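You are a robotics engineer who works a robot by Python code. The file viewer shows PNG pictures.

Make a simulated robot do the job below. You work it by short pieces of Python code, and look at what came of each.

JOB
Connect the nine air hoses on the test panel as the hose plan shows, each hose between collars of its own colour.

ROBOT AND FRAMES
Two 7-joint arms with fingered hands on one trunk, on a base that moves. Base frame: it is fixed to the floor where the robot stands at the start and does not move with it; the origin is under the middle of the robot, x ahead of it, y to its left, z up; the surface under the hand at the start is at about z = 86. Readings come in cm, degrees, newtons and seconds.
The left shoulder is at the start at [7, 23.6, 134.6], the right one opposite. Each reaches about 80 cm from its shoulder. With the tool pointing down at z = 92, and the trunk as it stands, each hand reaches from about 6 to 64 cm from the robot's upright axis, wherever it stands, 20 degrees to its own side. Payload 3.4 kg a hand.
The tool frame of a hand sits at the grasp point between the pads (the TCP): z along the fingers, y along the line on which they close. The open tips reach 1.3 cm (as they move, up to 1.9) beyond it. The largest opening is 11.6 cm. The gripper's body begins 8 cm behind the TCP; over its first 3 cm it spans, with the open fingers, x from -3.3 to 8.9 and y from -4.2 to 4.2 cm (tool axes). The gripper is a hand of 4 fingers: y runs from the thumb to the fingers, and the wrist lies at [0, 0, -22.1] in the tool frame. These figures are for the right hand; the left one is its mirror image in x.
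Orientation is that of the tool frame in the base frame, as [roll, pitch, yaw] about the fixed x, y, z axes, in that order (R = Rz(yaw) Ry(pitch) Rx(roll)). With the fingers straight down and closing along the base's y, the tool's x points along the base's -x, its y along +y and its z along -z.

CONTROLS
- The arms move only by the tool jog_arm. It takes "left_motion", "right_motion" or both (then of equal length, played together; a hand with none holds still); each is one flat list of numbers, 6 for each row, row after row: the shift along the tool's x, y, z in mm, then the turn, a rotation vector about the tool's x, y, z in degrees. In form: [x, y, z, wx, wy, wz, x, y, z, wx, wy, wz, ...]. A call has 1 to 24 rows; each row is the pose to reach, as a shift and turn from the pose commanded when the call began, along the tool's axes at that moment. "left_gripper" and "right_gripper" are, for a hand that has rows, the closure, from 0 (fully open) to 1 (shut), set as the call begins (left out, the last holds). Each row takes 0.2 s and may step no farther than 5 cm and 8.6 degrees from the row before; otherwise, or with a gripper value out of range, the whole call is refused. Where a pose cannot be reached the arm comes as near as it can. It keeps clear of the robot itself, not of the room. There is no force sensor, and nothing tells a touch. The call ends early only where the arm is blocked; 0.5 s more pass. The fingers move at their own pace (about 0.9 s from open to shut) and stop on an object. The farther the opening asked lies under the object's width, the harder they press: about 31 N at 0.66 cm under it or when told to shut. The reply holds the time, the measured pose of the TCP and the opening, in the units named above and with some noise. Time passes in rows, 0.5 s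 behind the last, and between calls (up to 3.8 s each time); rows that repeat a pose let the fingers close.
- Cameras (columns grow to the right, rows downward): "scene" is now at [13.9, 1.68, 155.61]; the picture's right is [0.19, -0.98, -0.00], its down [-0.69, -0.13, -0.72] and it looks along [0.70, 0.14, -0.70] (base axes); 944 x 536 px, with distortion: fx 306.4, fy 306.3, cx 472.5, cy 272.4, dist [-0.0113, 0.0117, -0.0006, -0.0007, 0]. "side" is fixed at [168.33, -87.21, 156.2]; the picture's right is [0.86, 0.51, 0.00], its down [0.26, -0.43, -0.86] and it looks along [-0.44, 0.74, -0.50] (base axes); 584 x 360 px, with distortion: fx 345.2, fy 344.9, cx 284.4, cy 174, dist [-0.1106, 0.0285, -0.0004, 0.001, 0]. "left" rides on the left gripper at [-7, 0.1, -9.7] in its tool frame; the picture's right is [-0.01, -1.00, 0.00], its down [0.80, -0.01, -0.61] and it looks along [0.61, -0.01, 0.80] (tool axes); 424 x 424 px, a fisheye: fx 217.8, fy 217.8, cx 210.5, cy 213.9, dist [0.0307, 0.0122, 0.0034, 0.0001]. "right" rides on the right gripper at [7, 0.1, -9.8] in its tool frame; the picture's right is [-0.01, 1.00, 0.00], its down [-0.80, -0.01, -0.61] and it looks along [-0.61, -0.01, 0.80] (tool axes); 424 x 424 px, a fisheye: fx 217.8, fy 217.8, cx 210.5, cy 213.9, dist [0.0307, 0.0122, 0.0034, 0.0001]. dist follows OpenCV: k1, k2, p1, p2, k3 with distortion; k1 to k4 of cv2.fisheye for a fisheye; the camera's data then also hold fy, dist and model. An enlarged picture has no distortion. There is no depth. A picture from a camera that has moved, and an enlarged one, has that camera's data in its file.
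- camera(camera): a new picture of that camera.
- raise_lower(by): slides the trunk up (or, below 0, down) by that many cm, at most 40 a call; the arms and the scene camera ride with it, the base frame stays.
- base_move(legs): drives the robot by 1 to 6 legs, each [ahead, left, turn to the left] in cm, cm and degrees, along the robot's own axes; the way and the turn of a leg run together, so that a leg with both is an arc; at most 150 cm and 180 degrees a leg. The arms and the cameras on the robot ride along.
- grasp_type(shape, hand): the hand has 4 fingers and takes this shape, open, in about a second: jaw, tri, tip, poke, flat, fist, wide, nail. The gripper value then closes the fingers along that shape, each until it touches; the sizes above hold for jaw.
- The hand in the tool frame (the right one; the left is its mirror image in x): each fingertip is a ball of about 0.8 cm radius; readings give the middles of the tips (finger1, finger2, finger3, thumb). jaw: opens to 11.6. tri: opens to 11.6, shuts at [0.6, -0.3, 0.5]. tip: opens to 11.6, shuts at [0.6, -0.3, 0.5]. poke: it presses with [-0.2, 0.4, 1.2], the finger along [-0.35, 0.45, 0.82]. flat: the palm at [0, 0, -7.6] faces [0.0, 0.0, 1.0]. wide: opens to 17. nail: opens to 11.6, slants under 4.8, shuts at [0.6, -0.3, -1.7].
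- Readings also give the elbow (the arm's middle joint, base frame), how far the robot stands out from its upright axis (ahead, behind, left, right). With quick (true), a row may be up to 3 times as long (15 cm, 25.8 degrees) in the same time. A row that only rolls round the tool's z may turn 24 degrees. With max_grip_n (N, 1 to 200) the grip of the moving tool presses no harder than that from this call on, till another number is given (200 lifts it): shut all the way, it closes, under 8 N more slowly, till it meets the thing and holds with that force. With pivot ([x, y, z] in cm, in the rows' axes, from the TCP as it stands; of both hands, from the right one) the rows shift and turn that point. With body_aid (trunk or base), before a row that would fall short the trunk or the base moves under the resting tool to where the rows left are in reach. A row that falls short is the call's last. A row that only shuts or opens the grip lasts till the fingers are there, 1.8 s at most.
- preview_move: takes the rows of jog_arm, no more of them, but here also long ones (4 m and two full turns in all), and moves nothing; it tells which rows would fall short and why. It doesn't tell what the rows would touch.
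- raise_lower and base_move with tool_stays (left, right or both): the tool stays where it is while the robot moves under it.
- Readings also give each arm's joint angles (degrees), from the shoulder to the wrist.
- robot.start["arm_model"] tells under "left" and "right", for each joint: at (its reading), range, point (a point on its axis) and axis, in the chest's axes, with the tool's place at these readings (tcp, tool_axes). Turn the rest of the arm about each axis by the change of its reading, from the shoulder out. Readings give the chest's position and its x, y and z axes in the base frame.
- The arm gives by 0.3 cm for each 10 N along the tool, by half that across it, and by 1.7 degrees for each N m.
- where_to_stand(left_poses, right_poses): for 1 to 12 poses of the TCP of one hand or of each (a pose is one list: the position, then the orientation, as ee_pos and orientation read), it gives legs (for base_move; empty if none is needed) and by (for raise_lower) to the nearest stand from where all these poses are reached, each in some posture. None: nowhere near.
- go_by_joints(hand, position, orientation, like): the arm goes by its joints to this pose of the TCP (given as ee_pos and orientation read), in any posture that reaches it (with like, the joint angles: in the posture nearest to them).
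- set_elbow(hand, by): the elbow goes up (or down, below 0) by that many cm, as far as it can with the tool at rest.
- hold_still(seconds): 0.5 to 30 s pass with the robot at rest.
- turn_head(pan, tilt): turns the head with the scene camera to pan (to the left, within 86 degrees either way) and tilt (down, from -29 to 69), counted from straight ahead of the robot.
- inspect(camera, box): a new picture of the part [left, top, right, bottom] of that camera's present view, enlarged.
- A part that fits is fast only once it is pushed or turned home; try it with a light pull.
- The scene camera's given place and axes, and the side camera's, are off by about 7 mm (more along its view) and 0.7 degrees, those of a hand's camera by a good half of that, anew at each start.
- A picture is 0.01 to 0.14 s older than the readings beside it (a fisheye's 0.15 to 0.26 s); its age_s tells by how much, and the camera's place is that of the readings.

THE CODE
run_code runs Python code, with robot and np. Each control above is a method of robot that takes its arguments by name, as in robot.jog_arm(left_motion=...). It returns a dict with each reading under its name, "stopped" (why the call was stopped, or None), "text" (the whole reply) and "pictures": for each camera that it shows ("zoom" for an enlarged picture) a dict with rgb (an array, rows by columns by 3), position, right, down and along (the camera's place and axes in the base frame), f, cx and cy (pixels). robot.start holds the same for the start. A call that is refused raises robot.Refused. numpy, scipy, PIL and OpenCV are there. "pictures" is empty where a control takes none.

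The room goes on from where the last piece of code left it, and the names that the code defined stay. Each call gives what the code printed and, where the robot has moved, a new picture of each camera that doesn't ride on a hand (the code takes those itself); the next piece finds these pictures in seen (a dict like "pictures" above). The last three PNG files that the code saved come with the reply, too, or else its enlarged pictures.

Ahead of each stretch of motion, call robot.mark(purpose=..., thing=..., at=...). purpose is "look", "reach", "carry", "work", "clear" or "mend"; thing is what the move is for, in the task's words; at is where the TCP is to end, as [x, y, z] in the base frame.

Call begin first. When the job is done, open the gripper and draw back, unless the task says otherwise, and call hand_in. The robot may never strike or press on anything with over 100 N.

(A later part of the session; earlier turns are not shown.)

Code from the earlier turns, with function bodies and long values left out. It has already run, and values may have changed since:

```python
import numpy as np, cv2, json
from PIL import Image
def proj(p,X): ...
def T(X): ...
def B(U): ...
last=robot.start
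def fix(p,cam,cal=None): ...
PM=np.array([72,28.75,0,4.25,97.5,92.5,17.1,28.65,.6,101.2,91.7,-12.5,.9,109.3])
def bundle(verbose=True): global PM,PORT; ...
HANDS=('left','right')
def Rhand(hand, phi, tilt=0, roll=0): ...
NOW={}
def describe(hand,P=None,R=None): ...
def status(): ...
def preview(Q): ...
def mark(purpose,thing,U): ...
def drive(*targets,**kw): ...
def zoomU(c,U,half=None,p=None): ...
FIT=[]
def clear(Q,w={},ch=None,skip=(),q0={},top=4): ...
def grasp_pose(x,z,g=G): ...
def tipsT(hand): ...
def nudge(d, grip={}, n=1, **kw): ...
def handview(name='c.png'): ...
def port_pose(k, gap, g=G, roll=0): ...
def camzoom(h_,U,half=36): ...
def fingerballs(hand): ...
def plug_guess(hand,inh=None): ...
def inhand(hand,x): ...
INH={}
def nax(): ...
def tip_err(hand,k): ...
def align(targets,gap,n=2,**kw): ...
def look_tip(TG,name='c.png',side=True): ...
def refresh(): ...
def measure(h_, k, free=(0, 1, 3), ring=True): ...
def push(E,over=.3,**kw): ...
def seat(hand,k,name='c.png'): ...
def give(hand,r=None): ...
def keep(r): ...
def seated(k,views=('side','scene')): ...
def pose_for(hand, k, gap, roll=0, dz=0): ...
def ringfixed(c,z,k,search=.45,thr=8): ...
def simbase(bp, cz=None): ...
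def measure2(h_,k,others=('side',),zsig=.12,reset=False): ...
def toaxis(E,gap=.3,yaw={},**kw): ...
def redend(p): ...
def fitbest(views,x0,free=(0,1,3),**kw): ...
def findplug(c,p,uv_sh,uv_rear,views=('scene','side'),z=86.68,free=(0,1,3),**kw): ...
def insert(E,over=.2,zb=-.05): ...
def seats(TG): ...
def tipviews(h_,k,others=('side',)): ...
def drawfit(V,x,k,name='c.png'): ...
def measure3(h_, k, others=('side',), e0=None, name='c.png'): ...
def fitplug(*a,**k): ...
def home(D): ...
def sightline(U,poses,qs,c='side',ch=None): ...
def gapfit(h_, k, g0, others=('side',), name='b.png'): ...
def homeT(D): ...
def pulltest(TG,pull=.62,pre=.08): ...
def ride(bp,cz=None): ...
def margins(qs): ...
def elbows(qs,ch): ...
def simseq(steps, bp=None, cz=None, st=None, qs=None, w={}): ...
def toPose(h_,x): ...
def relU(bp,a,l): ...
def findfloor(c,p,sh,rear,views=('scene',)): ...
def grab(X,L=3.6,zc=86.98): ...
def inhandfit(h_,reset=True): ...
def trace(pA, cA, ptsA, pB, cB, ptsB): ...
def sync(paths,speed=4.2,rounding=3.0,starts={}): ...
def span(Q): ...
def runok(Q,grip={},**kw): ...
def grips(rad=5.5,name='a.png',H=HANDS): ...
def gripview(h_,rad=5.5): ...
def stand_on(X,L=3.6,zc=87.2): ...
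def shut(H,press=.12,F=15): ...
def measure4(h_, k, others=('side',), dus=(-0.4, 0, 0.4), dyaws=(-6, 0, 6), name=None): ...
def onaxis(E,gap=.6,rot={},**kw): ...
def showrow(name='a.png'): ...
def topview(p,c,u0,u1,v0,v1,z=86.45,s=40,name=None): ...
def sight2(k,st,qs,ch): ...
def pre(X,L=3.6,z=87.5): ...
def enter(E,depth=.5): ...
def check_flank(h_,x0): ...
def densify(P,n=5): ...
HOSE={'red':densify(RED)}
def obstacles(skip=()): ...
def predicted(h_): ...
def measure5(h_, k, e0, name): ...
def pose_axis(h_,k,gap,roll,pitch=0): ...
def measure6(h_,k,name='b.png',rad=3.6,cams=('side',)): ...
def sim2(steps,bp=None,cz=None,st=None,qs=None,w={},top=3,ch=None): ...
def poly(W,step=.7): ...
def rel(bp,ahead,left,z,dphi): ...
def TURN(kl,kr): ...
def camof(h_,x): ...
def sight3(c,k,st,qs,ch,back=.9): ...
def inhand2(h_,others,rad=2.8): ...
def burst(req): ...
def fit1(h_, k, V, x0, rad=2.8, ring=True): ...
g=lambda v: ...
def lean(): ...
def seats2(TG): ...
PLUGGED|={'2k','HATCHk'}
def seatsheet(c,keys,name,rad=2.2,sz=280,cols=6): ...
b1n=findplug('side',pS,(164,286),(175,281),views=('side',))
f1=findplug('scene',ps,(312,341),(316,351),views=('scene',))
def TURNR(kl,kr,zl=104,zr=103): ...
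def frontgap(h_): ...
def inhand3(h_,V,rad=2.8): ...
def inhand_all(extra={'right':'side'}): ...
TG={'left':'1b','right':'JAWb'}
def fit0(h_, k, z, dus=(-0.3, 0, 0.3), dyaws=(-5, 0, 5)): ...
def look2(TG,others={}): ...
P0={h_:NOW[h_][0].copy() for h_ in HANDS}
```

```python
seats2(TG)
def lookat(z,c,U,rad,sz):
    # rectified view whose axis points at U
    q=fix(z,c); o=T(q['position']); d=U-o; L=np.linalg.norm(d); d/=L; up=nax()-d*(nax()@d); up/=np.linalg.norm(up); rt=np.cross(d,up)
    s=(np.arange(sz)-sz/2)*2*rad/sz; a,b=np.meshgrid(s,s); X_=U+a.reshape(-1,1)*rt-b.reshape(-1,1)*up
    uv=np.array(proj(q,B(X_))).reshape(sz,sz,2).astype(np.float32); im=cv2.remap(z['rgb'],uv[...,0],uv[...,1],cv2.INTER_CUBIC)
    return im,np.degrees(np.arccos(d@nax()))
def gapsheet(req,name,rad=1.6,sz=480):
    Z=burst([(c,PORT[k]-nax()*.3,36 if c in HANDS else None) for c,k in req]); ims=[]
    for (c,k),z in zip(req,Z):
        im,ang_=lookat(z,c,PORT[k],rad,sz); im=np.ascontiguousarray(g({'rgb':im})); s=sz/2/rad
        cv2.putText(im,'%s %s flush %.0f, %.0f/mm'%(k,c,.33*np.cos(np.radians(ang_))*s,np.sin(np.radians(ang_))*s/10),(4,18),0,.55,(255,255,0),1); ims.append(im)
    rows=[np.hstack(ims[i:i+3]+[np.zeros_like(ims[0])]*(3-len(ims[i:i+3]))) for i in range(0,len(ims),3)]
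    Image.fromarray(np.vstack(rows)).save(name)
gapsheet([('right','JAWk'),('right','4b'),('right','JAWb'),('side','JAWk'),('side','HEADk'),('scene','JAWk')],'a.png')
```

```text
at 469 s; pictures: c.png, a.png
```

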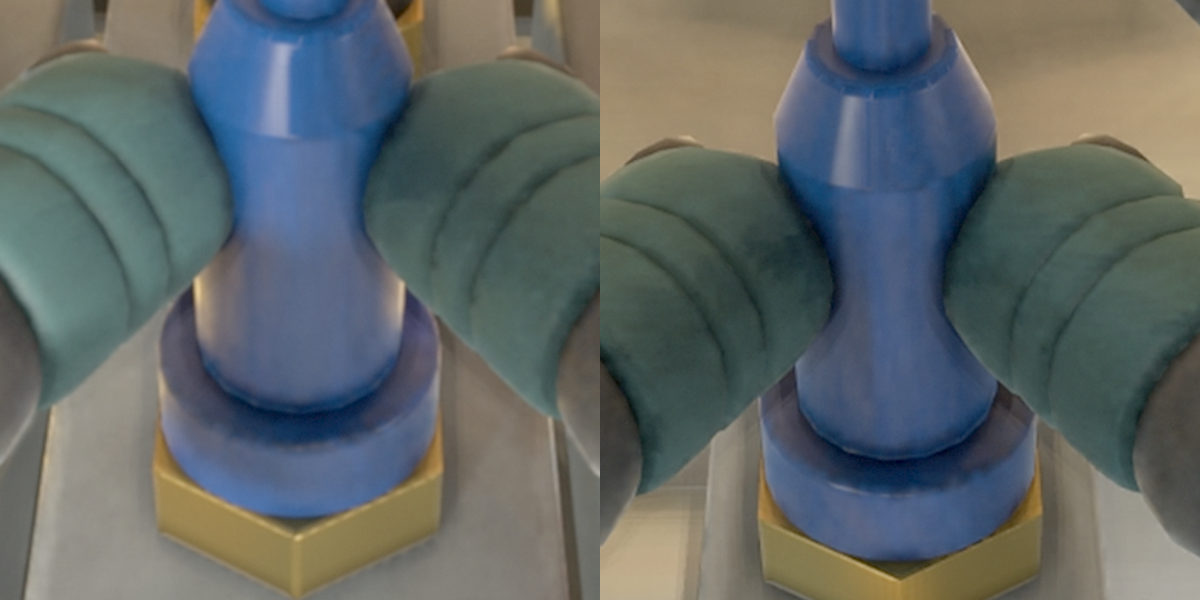

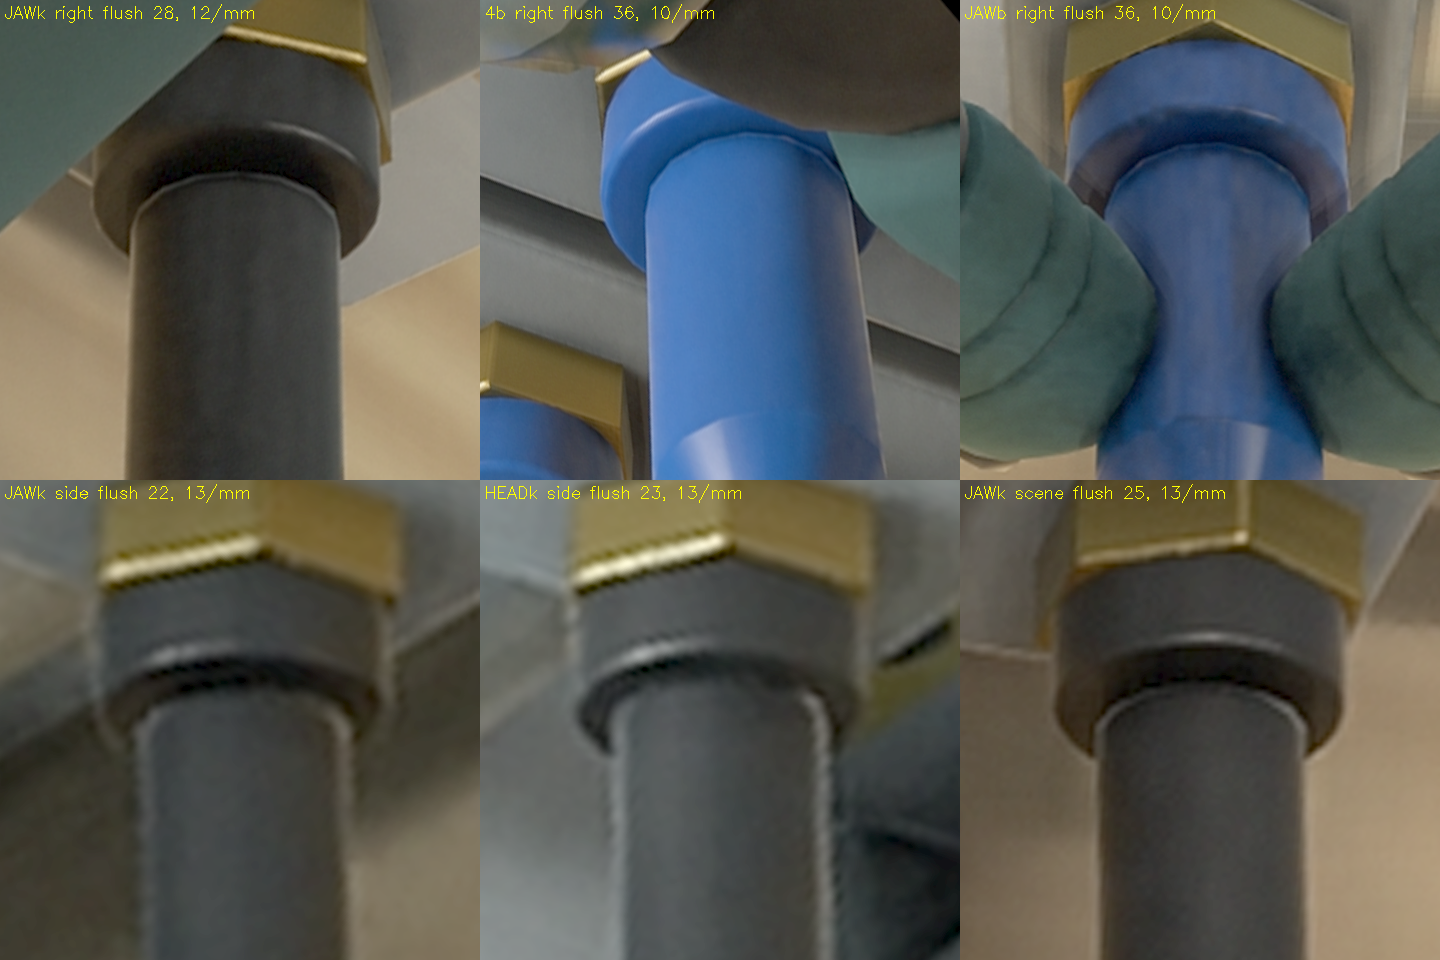

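```python
PLUGGED|={'1b','JAWb'}
HOSE['b1']=poly([[68.2,24.5,97.8],[68.5,18,97],[71,10,96],[77,5,94.5],[84,5.5,92],[88.5,12,91],[89.4,19,91.6],[89.4,25,92]])
HOSE['k3']=poly([[101,25,101.5],[101,21,101],[100.5,17,99],[98.5,12,95.5],[93,8,92],[85,7.5,90]])
INH['right']=(np.array([-3.5,.08,.5]),np.array([-1.,0,0]))
tr=pose_for('right','JAWk',-1.05,43); print(tr); up=-Rhand('right',*tr[3:])[:,2]
RET={'left':[[68.15,23.7,101.7,90,1,0],[68.5,21.5,107,91,0,0],[69,19,113,95,0,0],[70,17.5,117,100,0,0],[71,16.8,119.5,104,0,0],[71,16.8,120,105,0,0]],
     'right':[[89.4,24.3,96.3,89,3,0],[90,21.5,103,89,1,3],[98,20.5,107.5,90,0,18],[108,22,103.5,90,0,38],np.r_[tr[:3]+up*5.5,tr[3:]],tr]}
st,qs,ch=sim2([RET],w={'left':2.2,'right':2.4},top=9)
```

```text
[101.37  24.74  92.3   90.2    0.    43.  ]
right/link/HEADk -0.4@10; right/tip/HEADk -0.1@10; right/link/k3 0.1@10; right/tip/k3 0.3@10; right/tip/JAWk 0.4@12; left/tip/1b 0.8@0; left/tip/P 1.1@0; right/tip/JAWb 1.2@0; left/tip/b1 1.6@0; left/cam/sign 7.0@2; left/link/sign 8.5@5; both// 9.8@2 | n 13
    span max 41.9
    {'left': ([111, 47, -97, 115, 107, -92, -7], 'min 23@j6'), 'right': ([55, 48, -83, 75, 120, -53, -87], 'min 44@j5')} {'left': array([ 44.,   3., 140.]), 'right': array([127.,  -0., 122.])}
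at 469 s; pictures: none, as the robot has not moved
```

```python
tr=pose_for('right','JAWk',-1.05,46); up=-Rhand('right',*tr[3:])[:,2]
RET['right']=[[89.4,24.3,96.3,89,3,0],[90,21.5,103.5,89,1,3],[99,20.5,108.5,90,0,20],[111,21.5,103,90,0,42],np.r_[tr[:3]+up*4+[1.6,-.3,-1.2],tr[3:]],np.r_[tr[:3]+up*2,tr[3:]],tr]
RET['left']=RET['left'][:5]+[[71,16.8,119.8,104.5,0,0],[71,16.8,120,105,0,0]]
Q=sync(RET,speed=3.8,rounding=2); print(np.round(Q['right'],1)); clear(Q,{'left':2.2,'right':2.4},top=9); print(preview(Q))
```

```text
[[ 89.4  24.7  94.2  88.9   3.6  -0.2]
 [ 89.5  24.   97.1  89.    2.8   0.4]
 [ 89.8  22.6 100.5  89.    1.8   1.8]
 [ 90.8  21.5 103.8  89.1   1.    4.5]
 [ 94.   21.1 105.7  89.4   0.6  10.5]
 [ 97.2  20.7 107.5  89.8   0.2  16.7]
 [100.8  20.6 107.7  90.    0.   23.2]
 [104.1  20.9 106.1  90.    0.   29.4]
 [107.5  21.2 104.6  90.    0.   35.6]
 [110.4  21.7 102.5  90.   -0.   41.7]
 [108.9  22.7  99.3  90.1  -0.   43.6]
 [107.2  23.7  96.2  90.1  -0.   45. ]
 [104.6  24.6  93.8  90.2  -0.   46. ]
 [102.3  24.7  93.1  90.2  -0.   46. ]
 [101.4  24.7  92.3  90.2  -0.   46. ]]
right/tip/JAWk 0.4@14; left/tip/1b 0.8@0; right/link/HEADk 0.9@13; left/tip/P 1.1@0; right/tip/JAWb 1.1@0; right/link/k3 1.2@13; right/tip/HEADk 1.4@13; left/tip/b1 1.5@0; left/tip/2b 1.7@0; left/cam/sign 7.0@2; left/link/sign 8.4@6; both// 9.7@2 | n 15
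every row is in reach
left fingertips at the last pose, as now bent (base frame): [[73.0, -10.7, 119.8], [73.6, -6.9, 119.7], [71.3, -6.7, 119.7], [71.3, -10.4, 119.7]]
right fingertips at the last pose, as now bent (base frame): [[102.3, -13.4, 92.6], [103.2, -9.7, 92.8], [104.7, -10.3, 91.2], [103.4, -13.8, 91.3]]
at 469 s; pictures: scene, side
```

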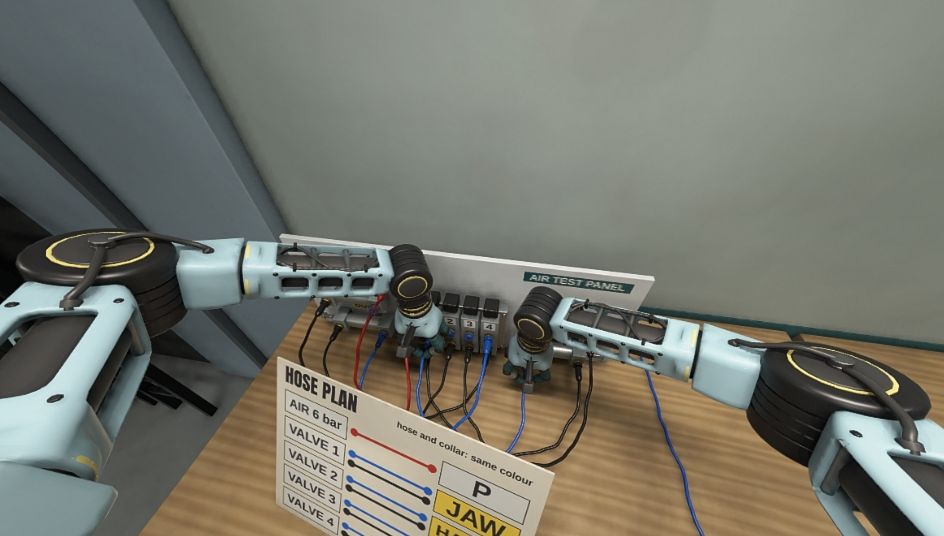

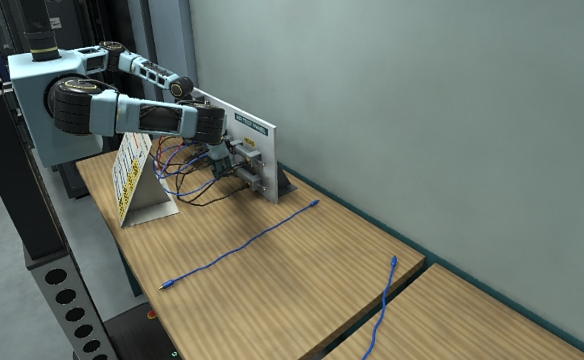

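```python
mark('clear','blue hose between valve 1 and JAW',RET['left'][-1])
nudge({'left':[[0,.35,0]]*2,'right':[[0,.35,0]]*2},grip={'left':.82,'right':.77}); seats2(TG)
mark('reach','black hose plug in JAW',tr)
R2={h_:w[:-1] for h_,w in RET.items()}; R2['left'][-1]=RET['left'][-1]
Q=sync(R2,speed=3.8,rounding=2); clear(Q,{'left':2.2,'right':2.7},top=5); runok(Q)
```

```text
right/link/HEADk 0.4@14; right/tip/HEADk 0.7@14; left/tip/1b 0.7@0; right/link/k3 0.8@14; left/tip/P 1.0@0; left/cam/sign 7.0@2; left/link/sign 8.4@6; both// 9.6@2 | n 15
{"left joints allow a turn about the tool's z of": [160.0, -180.0], "right joints allow a turn about the tool's z of": [280.0, -80.0]}
None
left [ 70.93  16.74 119.98 104.93  -0.15  -0.21] w 2.18 elb [ 43.85   2.46 140.05] q [111.9, 48.1, -96.5, 116.1, 107.5, -92.3, -7.0]
right [103.1   24.75  93.61  89.96   0.    45.83] w 2.74 elb [128.84  -1.07 122.21] q [55.8, 51.7, -83.0, 77.3, 124.8, -54.0, -90.0]
base [ 85.13 -23.86  89.5 ] chest z 132.84 t 474.0
[[-1.9, 1.8, 0.55], [1.91, 1.89, 0.47], [1.92, -1.94, 0.45], [-1.81, -1.89, 0.5]] [[2.0, 2.06, 0.54], [-1.87, 2.2, 0.39], [-1.85, -2.19, 0.46], [1.81, -2.07, 0.54]]
at 474 s; pictures: scene, side, c.png
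```

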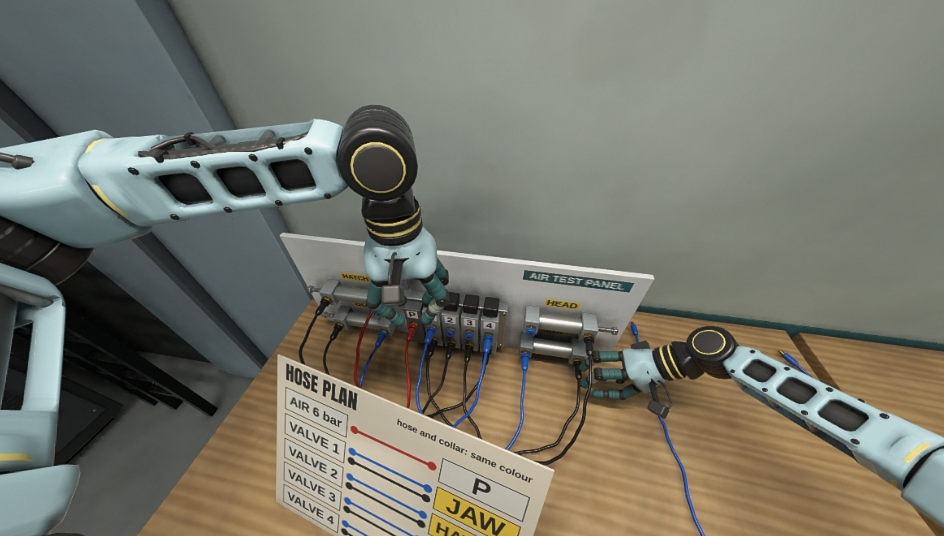

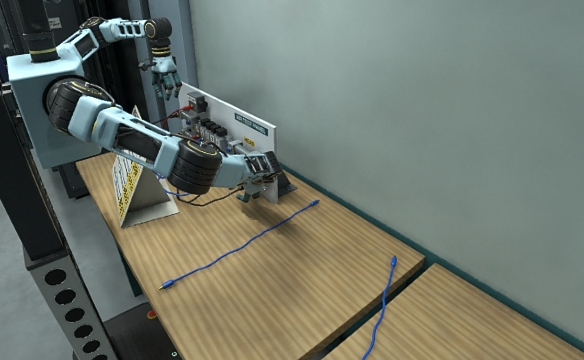

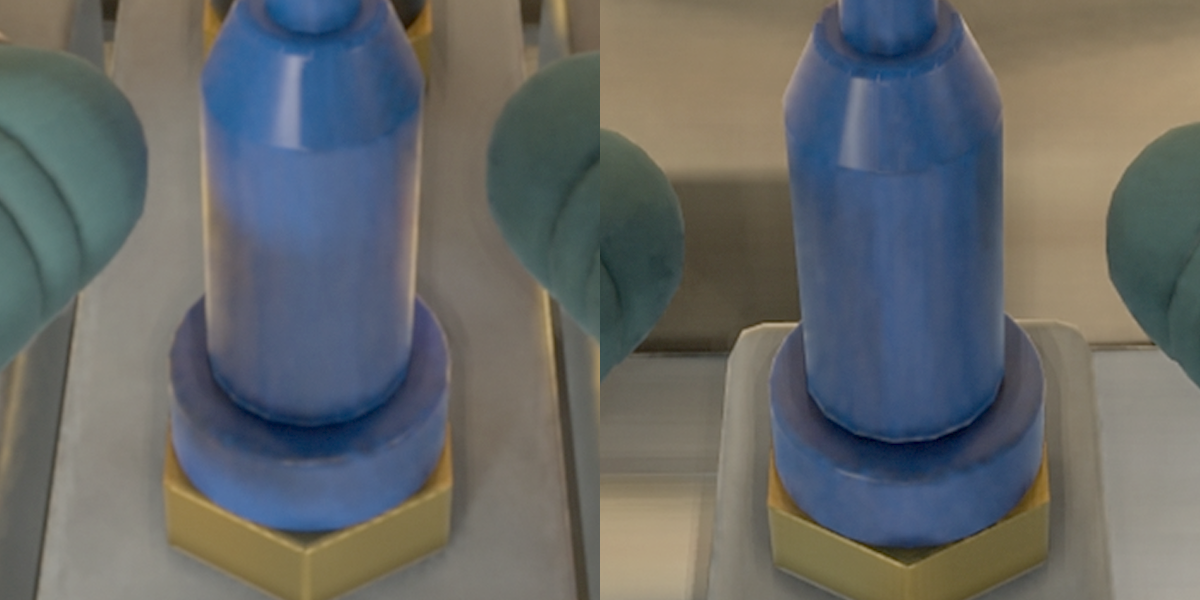

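```python
def plugseat(h_,k,gap=.15):
    x0=np.r_[PORT[k]-nax()*gap,90+PM[2],0]; z=zoomU(h_,x0[:3]-nax(),52)
    x,s=fitbest([(h_,z)],x0,occl=fingerballs(h_)); P,R=NOW[h_+'c']; print(h_,k,'plug',x,s,'in hand',R.T@(x[:3]-P)); return x
FIT.clear(); xj=plugseat('right','JAWk'); showrow()
```

```text
right JAWk plug [101.05  28.46  91.98  91.66   0.  ] 0.42 in hand [-3.65  0.34  2.59]
at 474 s; pictures: a.png
```

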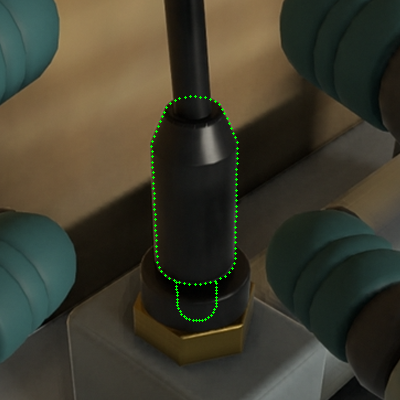

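```python
R=NOW['right'][1]; d=R@np.array([0,.27,2.1]); l0=lean(); print('lean0',l0)
nudge({'right':[d*.55,d,d]})
mark('work','press black hose plug home in JAW',NOW['right'][0]+[0,.15,0])
nudge({'right':[[0,0,0]]*2},grip={'right':1},max_grip_n=22); print(last['right_fingertips'],lean())
homeT({'right':[0,.8,0]}); print('lean',lean())
```

```text
lean0 0.2999999999999998
[[1.9, 0.74, 0.55], [-1.84, 1.26, 0.44], [-1.86, -1.23, 0.41], [1.81, -0.88, 0.55]] 0.20000000000000018
right moved [ 0.04  0.37 -0.11] asked [0, 0.8, 0] [[1.9, 0.74, 0.55], [-1.84, 1.26, 0.44], [-1.86, -1.23, 0.41], [1.81, -0.88, 0.55]] 0.22
chest [-0.05 -0.31 -0.05]
lean 2.6
at 478 s; pictures: scene, side
```

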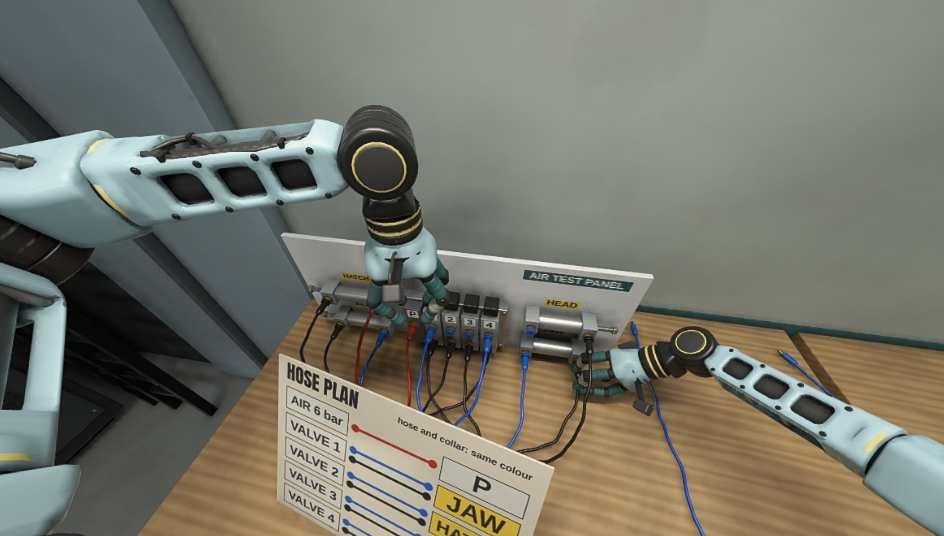

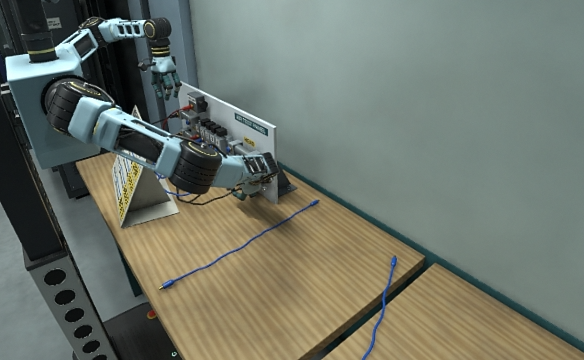

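```python
gapsheet([('right','JAWk'),('scene','JAWk'),('scene','HEADk')],'a.png')
```

```text
at 478 s; pictures: a.png
```

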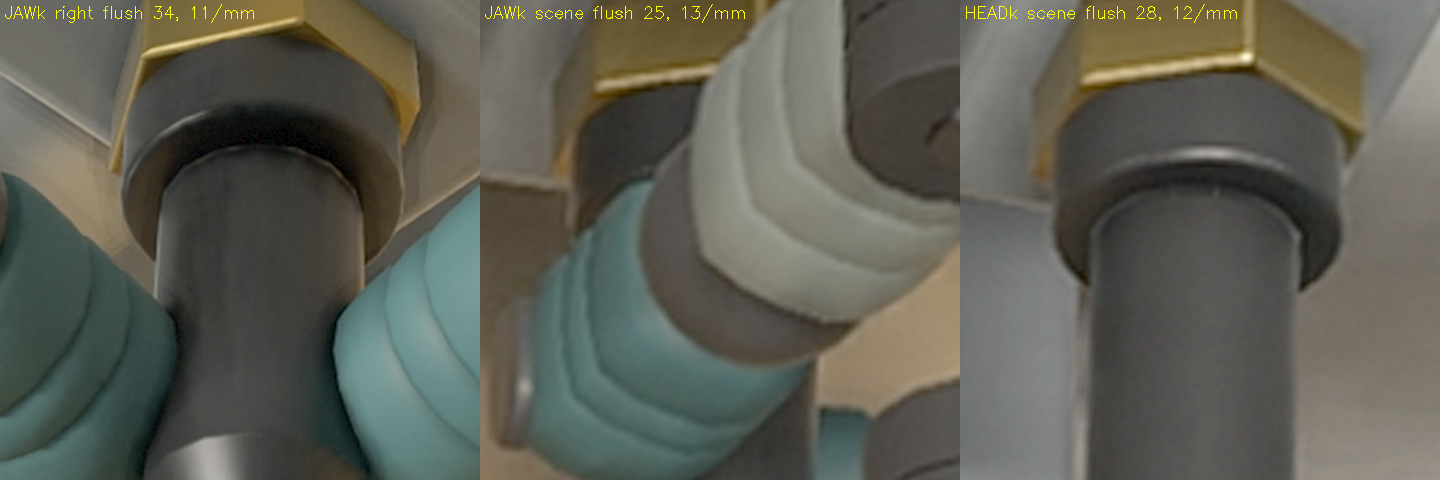

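```python
nudge({'right':[[0,.18,.05],[0,.35,.1]]}); print('lean',lean())
```

```text
lean 4.1
at 479 s; pictures: scene, side
```

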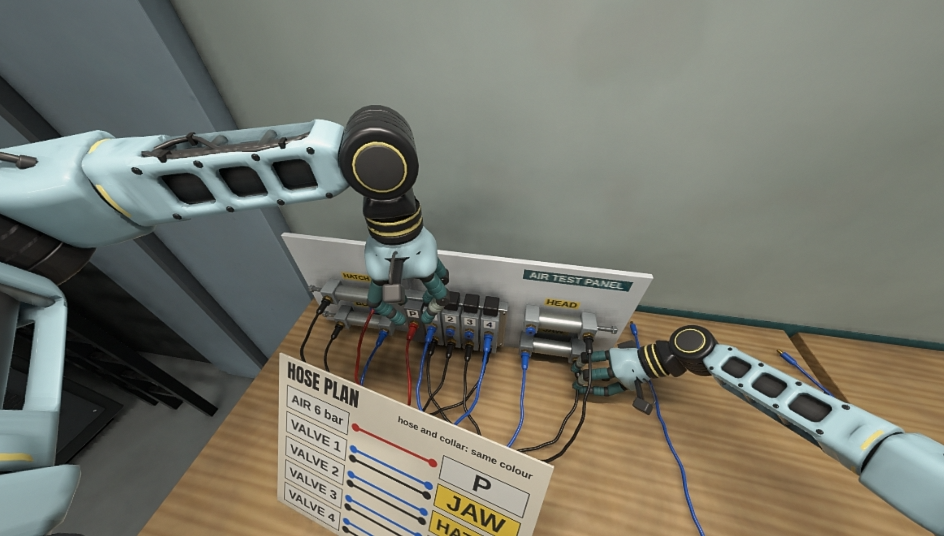

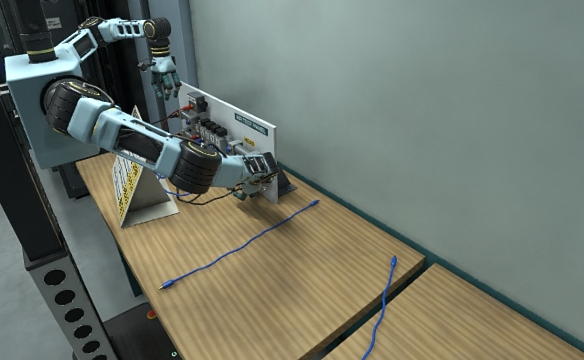

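```python
gapsheet([('right','JAWk'),('scene','4b'),('scene','JAWb'),('scene','2k'),('scene','3k'),('scene','BOLTb')],'a.png')
```

```text
at 479 s; pictures: a.png
```

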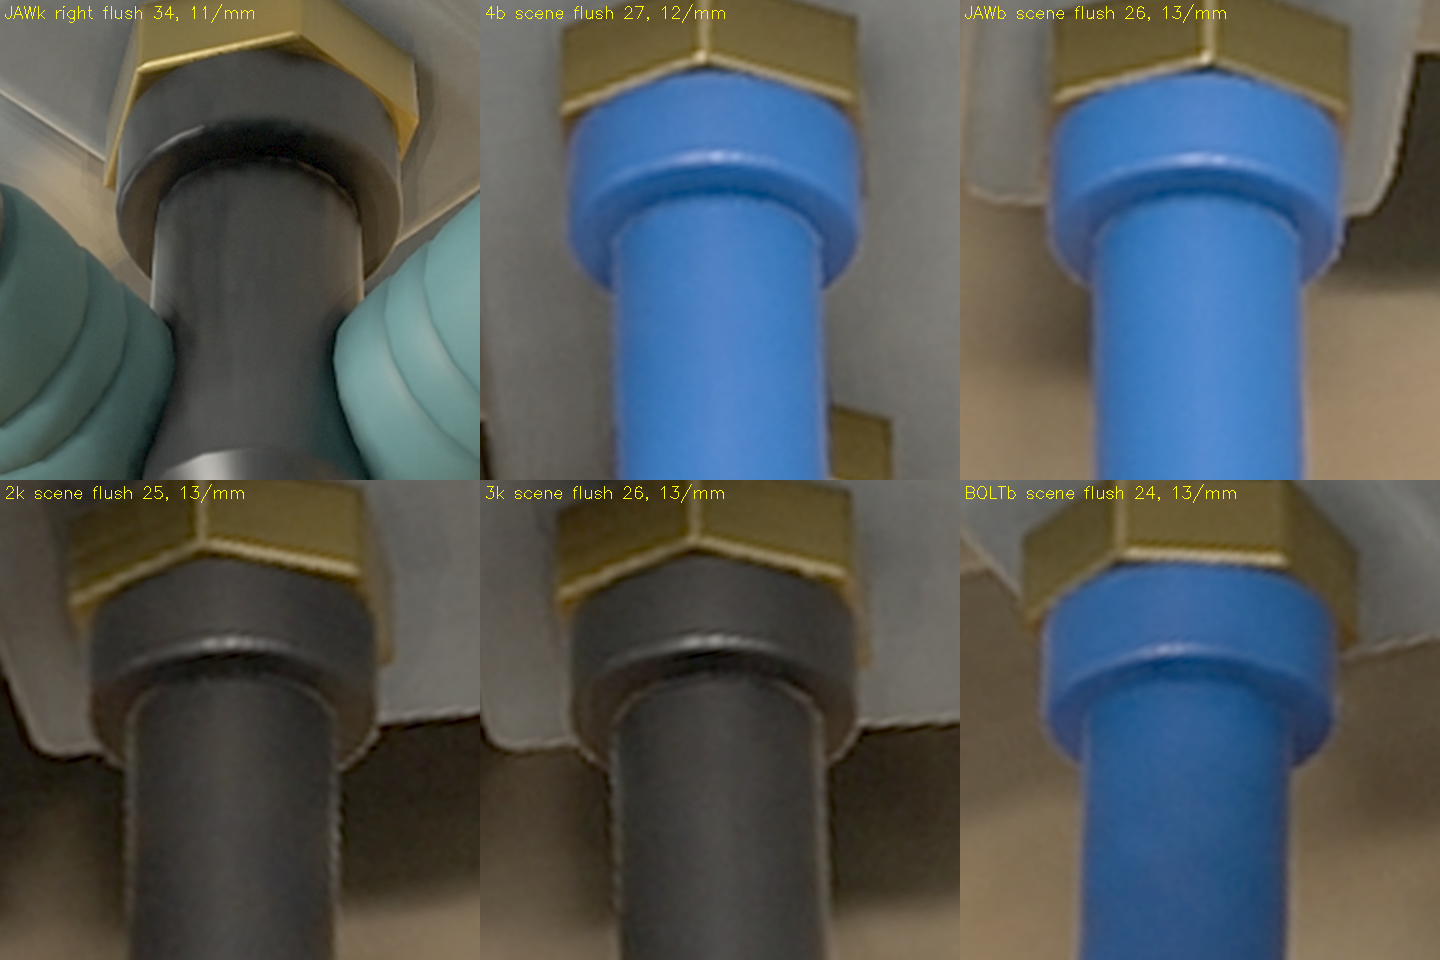

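```python
mark('work','light pull on black hose plug in JAW',NOW['right'][0])
P0=NOW['right'][0].copy(); nudge({'right':[[0,-.4,0],[0,-.8,0],[0,-1.05,0]]}); print(NOW['right'][0]-P0,'lean',lean())
gapsheet([('right','JAWk')],'a.png')
up=-NOW['right'][1][:,2]; cur=describe('right')
RET={'right':[np.r_[cur[:3]+up*2+[.3,0,-.3],cur[3:]],np.r_[cur[:3]+up*4+[2,-.5,-1.2],cur[3:]],[113,20,102,78,0,36],[115,14,112,40,0,10],[115,11,116.5,14,0,0]]}
xf,xn=f1,b1n
for stand in [(124,-24,50),(125,-24,58),(123,-24,45)]:
    print('-----',stand)
    PICK={'left':[[xf[0]+5,33,106,82],grasp_pose(xf,88.6,1.7)],'right':[[xn[0]+10,-9,103,287],grasp_pose(xn,88.6,1.7)]}
    st,qs,ch=sim2([RET,('ride',stand),PICK,{'left':[grasp_pose(xf,87.2,1.7)],'right':[grasp_pose(xn,87.2,1.7)]}],w={'left':2.4,'right':2.4})
```

```text
[-0.03 -0.13  0.03] lean 0.10000000000000009
----- (124, -24, 50)
right/tip/JAWk 0.8@0; right/link/HEADk 0.9@0; right/link/k3 1.2@0; right/cam/sign 20.2@11; right/tip/sign 22.2@15; both// 30.2@15 | n 16
    {'left': ([112, 48, -96, 116, 108, -92, -7], 'min 22@j6'), 'right': ([82, 82, -70, 130, 97, -100, 35], 'min 13@j4')} {'left': array([ 43.,   2., 140.]), 'right': array([135., -11., 133.])}
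('ride', (124, -24, 50)) {'left': array([138.8,  16.5, 119.9,  65.4,  -0.2,  -0.2]), 'right': array([169.2, -16.1, 116.5, 334.5,  -0. ,   0. ])}
right/IK/ -0.9@6; left/fore/plate -0.7@16; left/link/foot 3.4@16; left/upper/sign 19.2@11; left/elbow/sign 21.0@11; both// 12.2@12 | n 17
    span max 50.8
    {'left': ([77, 60, -115, 65, 101, -54, -44], 'min 31@j3'), 'right': ([43, -14, -112, 97, 45, -89, 167], 'min 5@j7')} {'left': array([103.,  22., 128.]), 'right': array([150., -15., 113.])}
left/fore/plate -1.2@0; left/link/foot 3.4@0; left/tip/foot 3.6@0; left/upper/sign 19.4@0; left/elbow/sign 21.3@0; both// 16.3@0 | n 1
    span max 50.8
    {'left': ([75, 58, -115, 62, 102, -53, -45], 'min 31@j3'), 'right': ([43, -14, -114, 95, 44, -87, 166], 'min 5@j7')} {'left': array([104.,  22., 127.]), 'right': array([150., -15., 113.])}
----- (125, -24, 58)
right/tip/JAWk 0.8@0; right/link/HEADk 0.9@0; right/link/k3 1.2@0; right/cam/sign 20.2@11; right/tip/sign 22.2@15; both// 30.2@15 | n 16
    {'left': ([112, 48, -96, 116, 108, -92, -7], 'min 22@j6'), 'right': ([82, 82, -70, 130, 97, -100, 35], 'min 13@j4')} {'left': array([ 43.,   2., 140.]), 'right': array([135., -11., 133.])}
('ride', (125, -24, 58)) {'left': array([134. ,  18.1, 119.9,  73.4,  -0.2,  -0.2]), 'right': array([168.7,  -9.9, 116.5, 342.5,  -0. ,   0. ])}
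left/fore/plate -0.9@16; right/IK/ -0.5@7; left/link/foot 3.4@16; left/upper/sign 17.9@16; left/elbow/sign 19.4@16; both// 13.2@12 | n 17
    span max 50.8
    {'left': ([74, 47, -110, 54, 100, -58, -48], 'min 36@j3'), 'right': ([41, -10, -109, 98, 42, -91, 171], 'min 0@j7')} {'left': array([104.,  21., 126.]), 'right': array([151., -13., 112.])}
left/fore/plate -1.1@0; left/link/foot 3.4@0; left/tip/foot 3.6@0; left/upper/sign 17.8@0; left/elbow/sign 19.3@0; both// 16.7@0 | n 1
    span max 50.8
    {'left': ([72, 45, -110, 51, 101, -57, -50], 'min 37@j3'), 'right': ([40, -10, -111, 96, 41, -89, 171], 'min 1@j7')} {'left': array([104.,  20., 125.]), 'right': array([151., -13., 112.])}
----- (123, -24, 45)
right/tip/JAWk 0.8@0; right/link/HEADk 0.9@0; right/link/k3 1.2@0; right/cam/sign 20.2@11; right/tip/sign 22.2@15; both// 30.2@15 | n 16
    {'left': ([112, 48, -96, 116, 108, -92, -7], 'min 22@j6'), 'right': ([82, 82, -70, 130, 97, -100, 35], 'min 13@j4')} {'left': array([ 43.,   2., 140.]), 'right': array([135., -11., 133.])}
('ride', (123, -24, 45)) {'left': array([141.3,  15. , 119.9,  60.4,  -0.2,  -0.2]), 'right': array([168.7, -20.1, 116.5, 329.5,  -0. ,   0. ])}
right/IK/ -0.6@6; left/fore/plate -0.5@16; left/link/foot 3.4@16; left/upper/sign 19.3@10; left/elbow/sign 21.0@10; both// 11.9@12 | n 17
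    span max 50.8
    {'left': ([79, 67, -119, 69, 101, -52, -42], 'min 27@j3'), 'right': ([45, -15, -114, 97, 46, -88, 163], 'min 8@j2')} {'left': array([103.,  23., 129.]), 'right': array([150., -17., 114.])}
left/fore/plate -1.0@0; left/link/foot 3.4@0; left/tip/foot 3.6@0; left/upper/sign 20.3@0; left/elbow/sign 22.7@0; both// 16.2@0 | n 1
    span max 50.8
    {'left': ([77, 65, -119, 67, 103, -50, -43], 'min 27@j3'), 'right': ([44, -15, -115, 95, 45, -86, 163], 'min 8@j2')} {'left': array([103.,  24., 128.]), 'right': array([150., -17., 113.])}
at 479 s; pictures: scene, side, a.png
```

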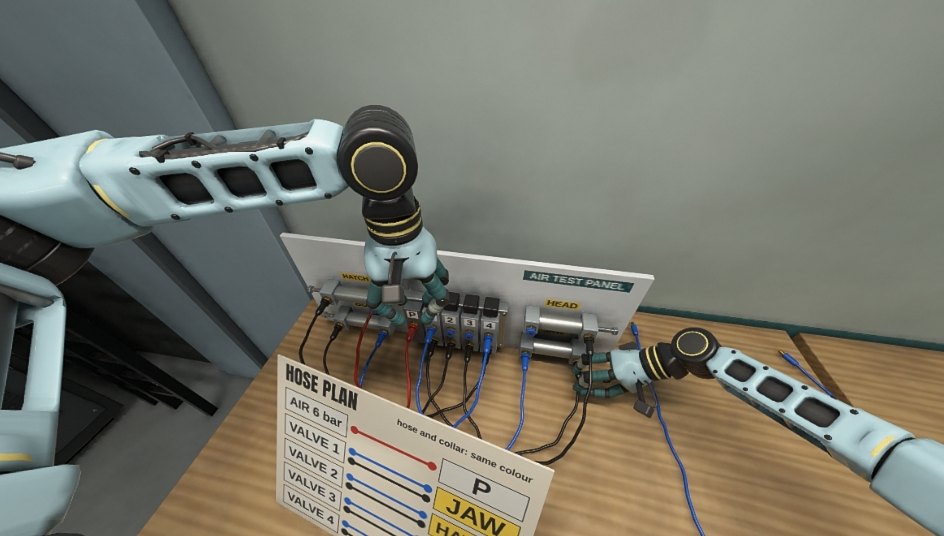

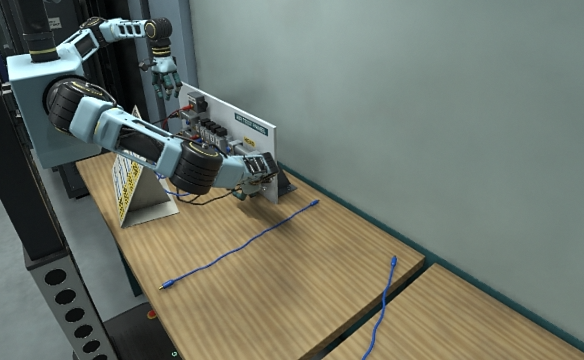

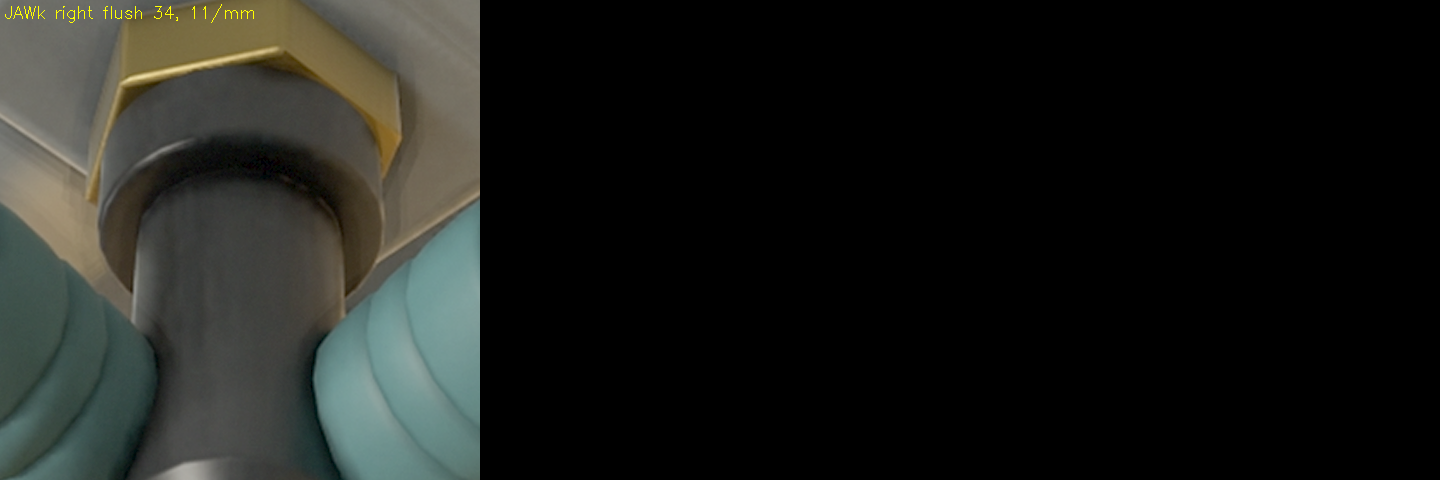

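```python
P0=NOW['right'][0].copy(); nudge({'right':[[0,-.22,0]]}); print(NOW['right'][0]-P0,'lean',lean())
gapsheet([('right','JAWk')],'a.png')
for stand in [(107,-25,42),(110,-25,45)]:
    print('-----',stand)
    gr=grasp_pose(xn,88.6,1.7); xf2=np.array([126.5,24,86.68,118,0])
    PICK={'left':[rel(stand,44,17,114,40),rel(stand,44,18,108,60)],'right':[[xn[0]+12,-11,103,290],gr]}
    DR={'right':[gr+[1,0,4,2],[137,-13,97,285],rel(stand,41,-27,99,-98)]}
    st,qs,ch=sim2([RET,('ride',stand),PICK,DR,{'left':[grasp_pose(xf2,87.2,1.7)]}],w={'left':2.4,'right':2.4}); print(st)
```

```text
[-0.02  0.1   0.05] lean -1.2999999999999998
----- (107, -25, 42)
right/tip/JAWk 0.8@0; right/link/HEADk 0.9@0; right/link/k3 1.2@0; right/cam/sign 20.2@11; right/tip/sign 22.2@15; both// 30.2@15 | n 16
    {'left': ([112, 48, -96, 116, 108, -92, -7], 'min 22@j6'), 'right': ([82, 82, -70, 130, 97, -100, 35], 'min 13@j4')} {'left': array([ 43.,   2., 140.]), 'right': array([135., -11., 133.])}
('ride', (107, -25, 42)) {'left': array([127.3,  13. , 120. ,  57.4,  -0.2,  -0.2]), 'right': array([152.9, -23.5, 116.5, 326.5,  -0. ,   0. ])}
both// 13.4@9; left/upper/sign 16.3@12; left/elbow/plate 16.8@12; right/link/sign 24.9@12; right/tip/sign 25.1@12 | n 13
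    span max 43.6
    {'left': ([102, 49, -108, 110, 94, -79, 30], 'min 33@j4'), 'right': ([51, 11, -103, 110, 47, -86, 144], 'min 28@j7')} {'left': array([ 98.,  24., 136.]), 'right': array([145., -26., 115.])}
both// 13.8@1; right/cam/k3 24.5@0; right/link/k3 24.5@0; right/link/sign 25.1@0; right/tip/sign 25.3@0 | n 12
    {'left': ([102, 49, -108, 110, 94, -79, 30], 'min 33@j4'), 'right': ([73, 66, -93, 114, 77, -77, 57], 'min 29@j4')} {'left': array([ 98.,  24., 136.]), 'right': array([153., -47., 129.])}
left/fore/plate 9.5@6; left/elbow/plate 9.9@6; left/upper/plate 11.4@6; left/upper/sign 14.8@6; left/elbow/sign 21.3@6; both// 28.5@2 | n 7
    {'left': ([78, 37, -117, 86, 82, -56, 39], 'min 30@j3'), 'right': ([73, 66, -93, 114, 77, -77, 57], 'min 29@j4')} {'left': array([103.,  23., 127.]), 'right': array([153., -47., 129.])}
{'left': array([128.19,  20.82,  87.2 , 118.  ,   0.  ,   0.  ]), 'right': array([155.54, -17.63,  99.  , 304.  ,   0.  ,   0.  ])}
----- (110, -25, 45)
right/tip/JAWk 0.8@0; right/link/HEADk 0.9@0; right/link/k3 1.2@0; right/cam/sign 20.2@11; right/tip/sign 22.2@15; both// 30.2@15 | n 16
    {'left': ([112, 48, -96, 116, 108, -92, -7], 'min 22@j6'), 'right': ([82, 82, -70, 130, 97, -100, 35], 'min 13@j4')} {'left': array([ 43.,   2., 140.]), 'right': array([135., -11., 133.])}
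('ride', (110, -25, 45)) {'left': array([128.3,  14. , 120. ,  60.4,  -0.2,  -0.2]), 'right': array([155.7, -21.1, 116.5, 329.5,  -0. ,   0. ])}
both// 14.5@9; left/upper/sign 16.8@13; left/elbow/plate 17.0@13; right/link/sign 24.9@13; right/tip/sign 25.1@13 | n 14
    span max 43.7
    {'left': ([102, 49, -108, 110, 94, -79, 30], 'min 33@j4'), 'right': ([50, 9, -105, 110, 45, -87, 150], 'min 22@j7')} {'left': array([ 99.,  24., 136.]), 'right': array([147., -23., 114.])}
both// 15.1@1; right/cam/k3 24.5@0; right/link/k3 24.5@0; right/link/sign 25.1@0; right/tip/sign 25.3@0 | n 12
    {'left': ([102, 49, -108, 110, 94, -79, 30], 'min 33@j4'), 'right': ([75, 66, -94, 114, 77, -76, 58], 'min 29@j4')} {'left': array([ 99.,  24., 136.]), 'right': array([158., -45., 129.])}
left/fore/plate 9.6@6; left/elbow/plate 10.1@6; left/upper/plate 11.6@6; left/upper/sign 15.3@6; left/elbow/sign 21.3@6; both// 28.4@2 | n 7
    {'left': ([79, 38, -117, 89, 80, -56, 39], 'min 29@j3'), 'right': ([75, 66, -94, 114, 77, -76, 58], 'min 29@j4')} {'left': array([103.,  23., 127.]), 'right': array([158., -45., 129.])}
{'left': array([128.19,  20.82,  87.2 , 118.  ,   0.  ,   0.  ]), 'right': array([158.08, -15.1 ,  99.  , 307.  ,   0.  ,   0.  ])}
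at 480 s; pictures: scene, side, a.png
```

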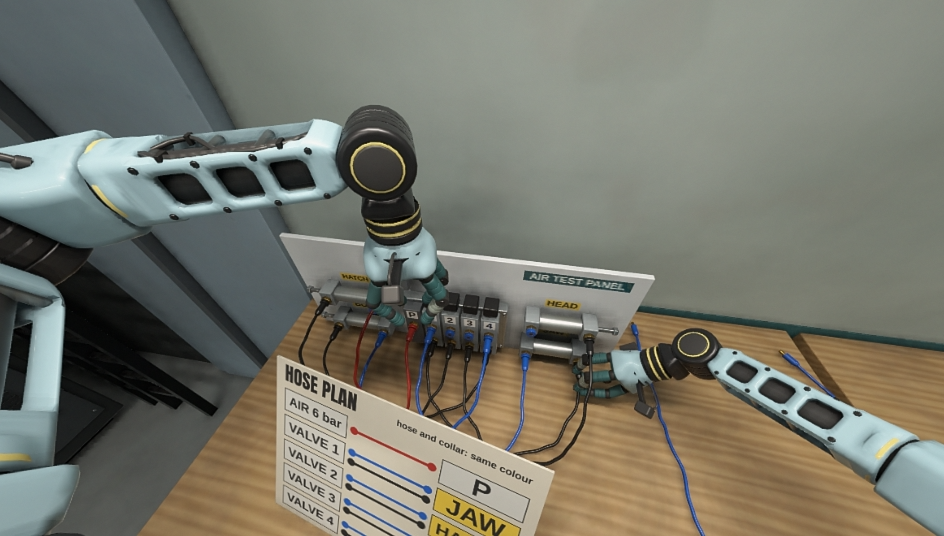

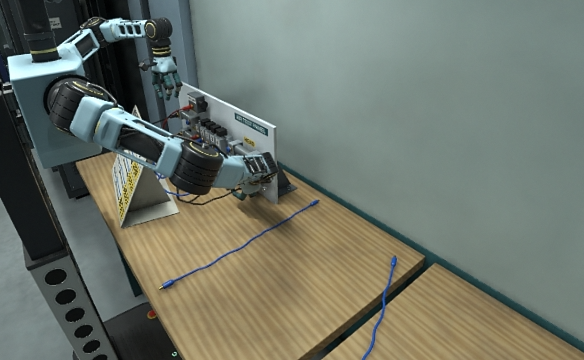

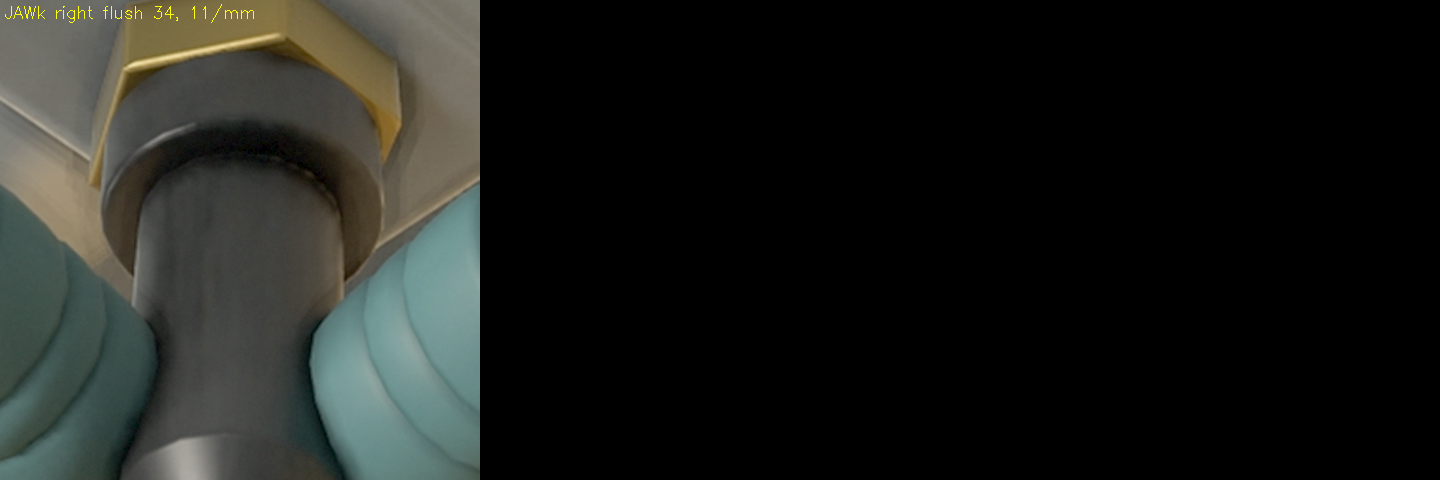

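```python
mark('clear','black hose plug in JAW',RET['right'][-1])
nudge({'right':[[0,.25,0]]*2},grip={'right':.79})
Q=sync(RET); clear(Q,{'right':2.4}); runok(Q)
mark('reach','blue hose for valve 2 and HATCH',grasp_pose(xn,88.6,1.7))
r=drive((96,-26.5,66),(109,-25,43)); print(r['stopped']); status()
```

```text
right/tip/JAWk 0.9@0; right/link/HEADk 0.9@0; right/tip/HEADk 1.2@0; right/link/k3 1.2@0; right/cam/sign 20.2@11; right/tip/sign 22.2@15; both// 30.2@15 | n 16
{"right joints allow a turn about the tool's z of": [130.0, -200.0]}
None
left [ 70.89  16.79 119.99 104.89  -0.18  -0.21] w 2.18 elb [ 43.95   2.62 140.39] q [111.9, 48.0, -96.6, 116.0, 107.4, -92.2, -7.1]
right [115.06  11.   116.35  14.21  -0.05   0.18] w 2.51 elb [135.66 -10.85 132.73] q [79.4, 81.8, -66.7, 131.7, 97.4, -100.4, 35.5]
base [ 85.13 -23.86  89.5 ] chest z 132.84 t 484.7
[[-1.9, 1.8, 0.55], [1.91, 1.89, 0.47], [1.92, -1.94, 0.45], [-1.81, -1.89, 0.5]] [[1.89, 2.17, 0.37], [-1.92, 1.98, 0.49], [-1.97, -1.97, 0.5], [1.74, -2.02, 0.47]]
None
left [128.78  13.1  120.09  57.88  -0.09  -0.18] w 2.18 elb [ 99.97  23.23 140.04] q [111.9, 48.1, -96.6, 116.0, 107.4, -92.2, -7.1]
right [154.75 -23.01 116.45 327.35  -0.14  -0.03] w 2.51 elb [153.44 -53.26 132.69] q [79.4, 81.7, -66.7, 131.5, 97.6, -100.5, 35.4]
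base [108.92 -25.54  42.5 ] chest z 132.83 t 488.4
at 488 s; pictures: scene, side
```

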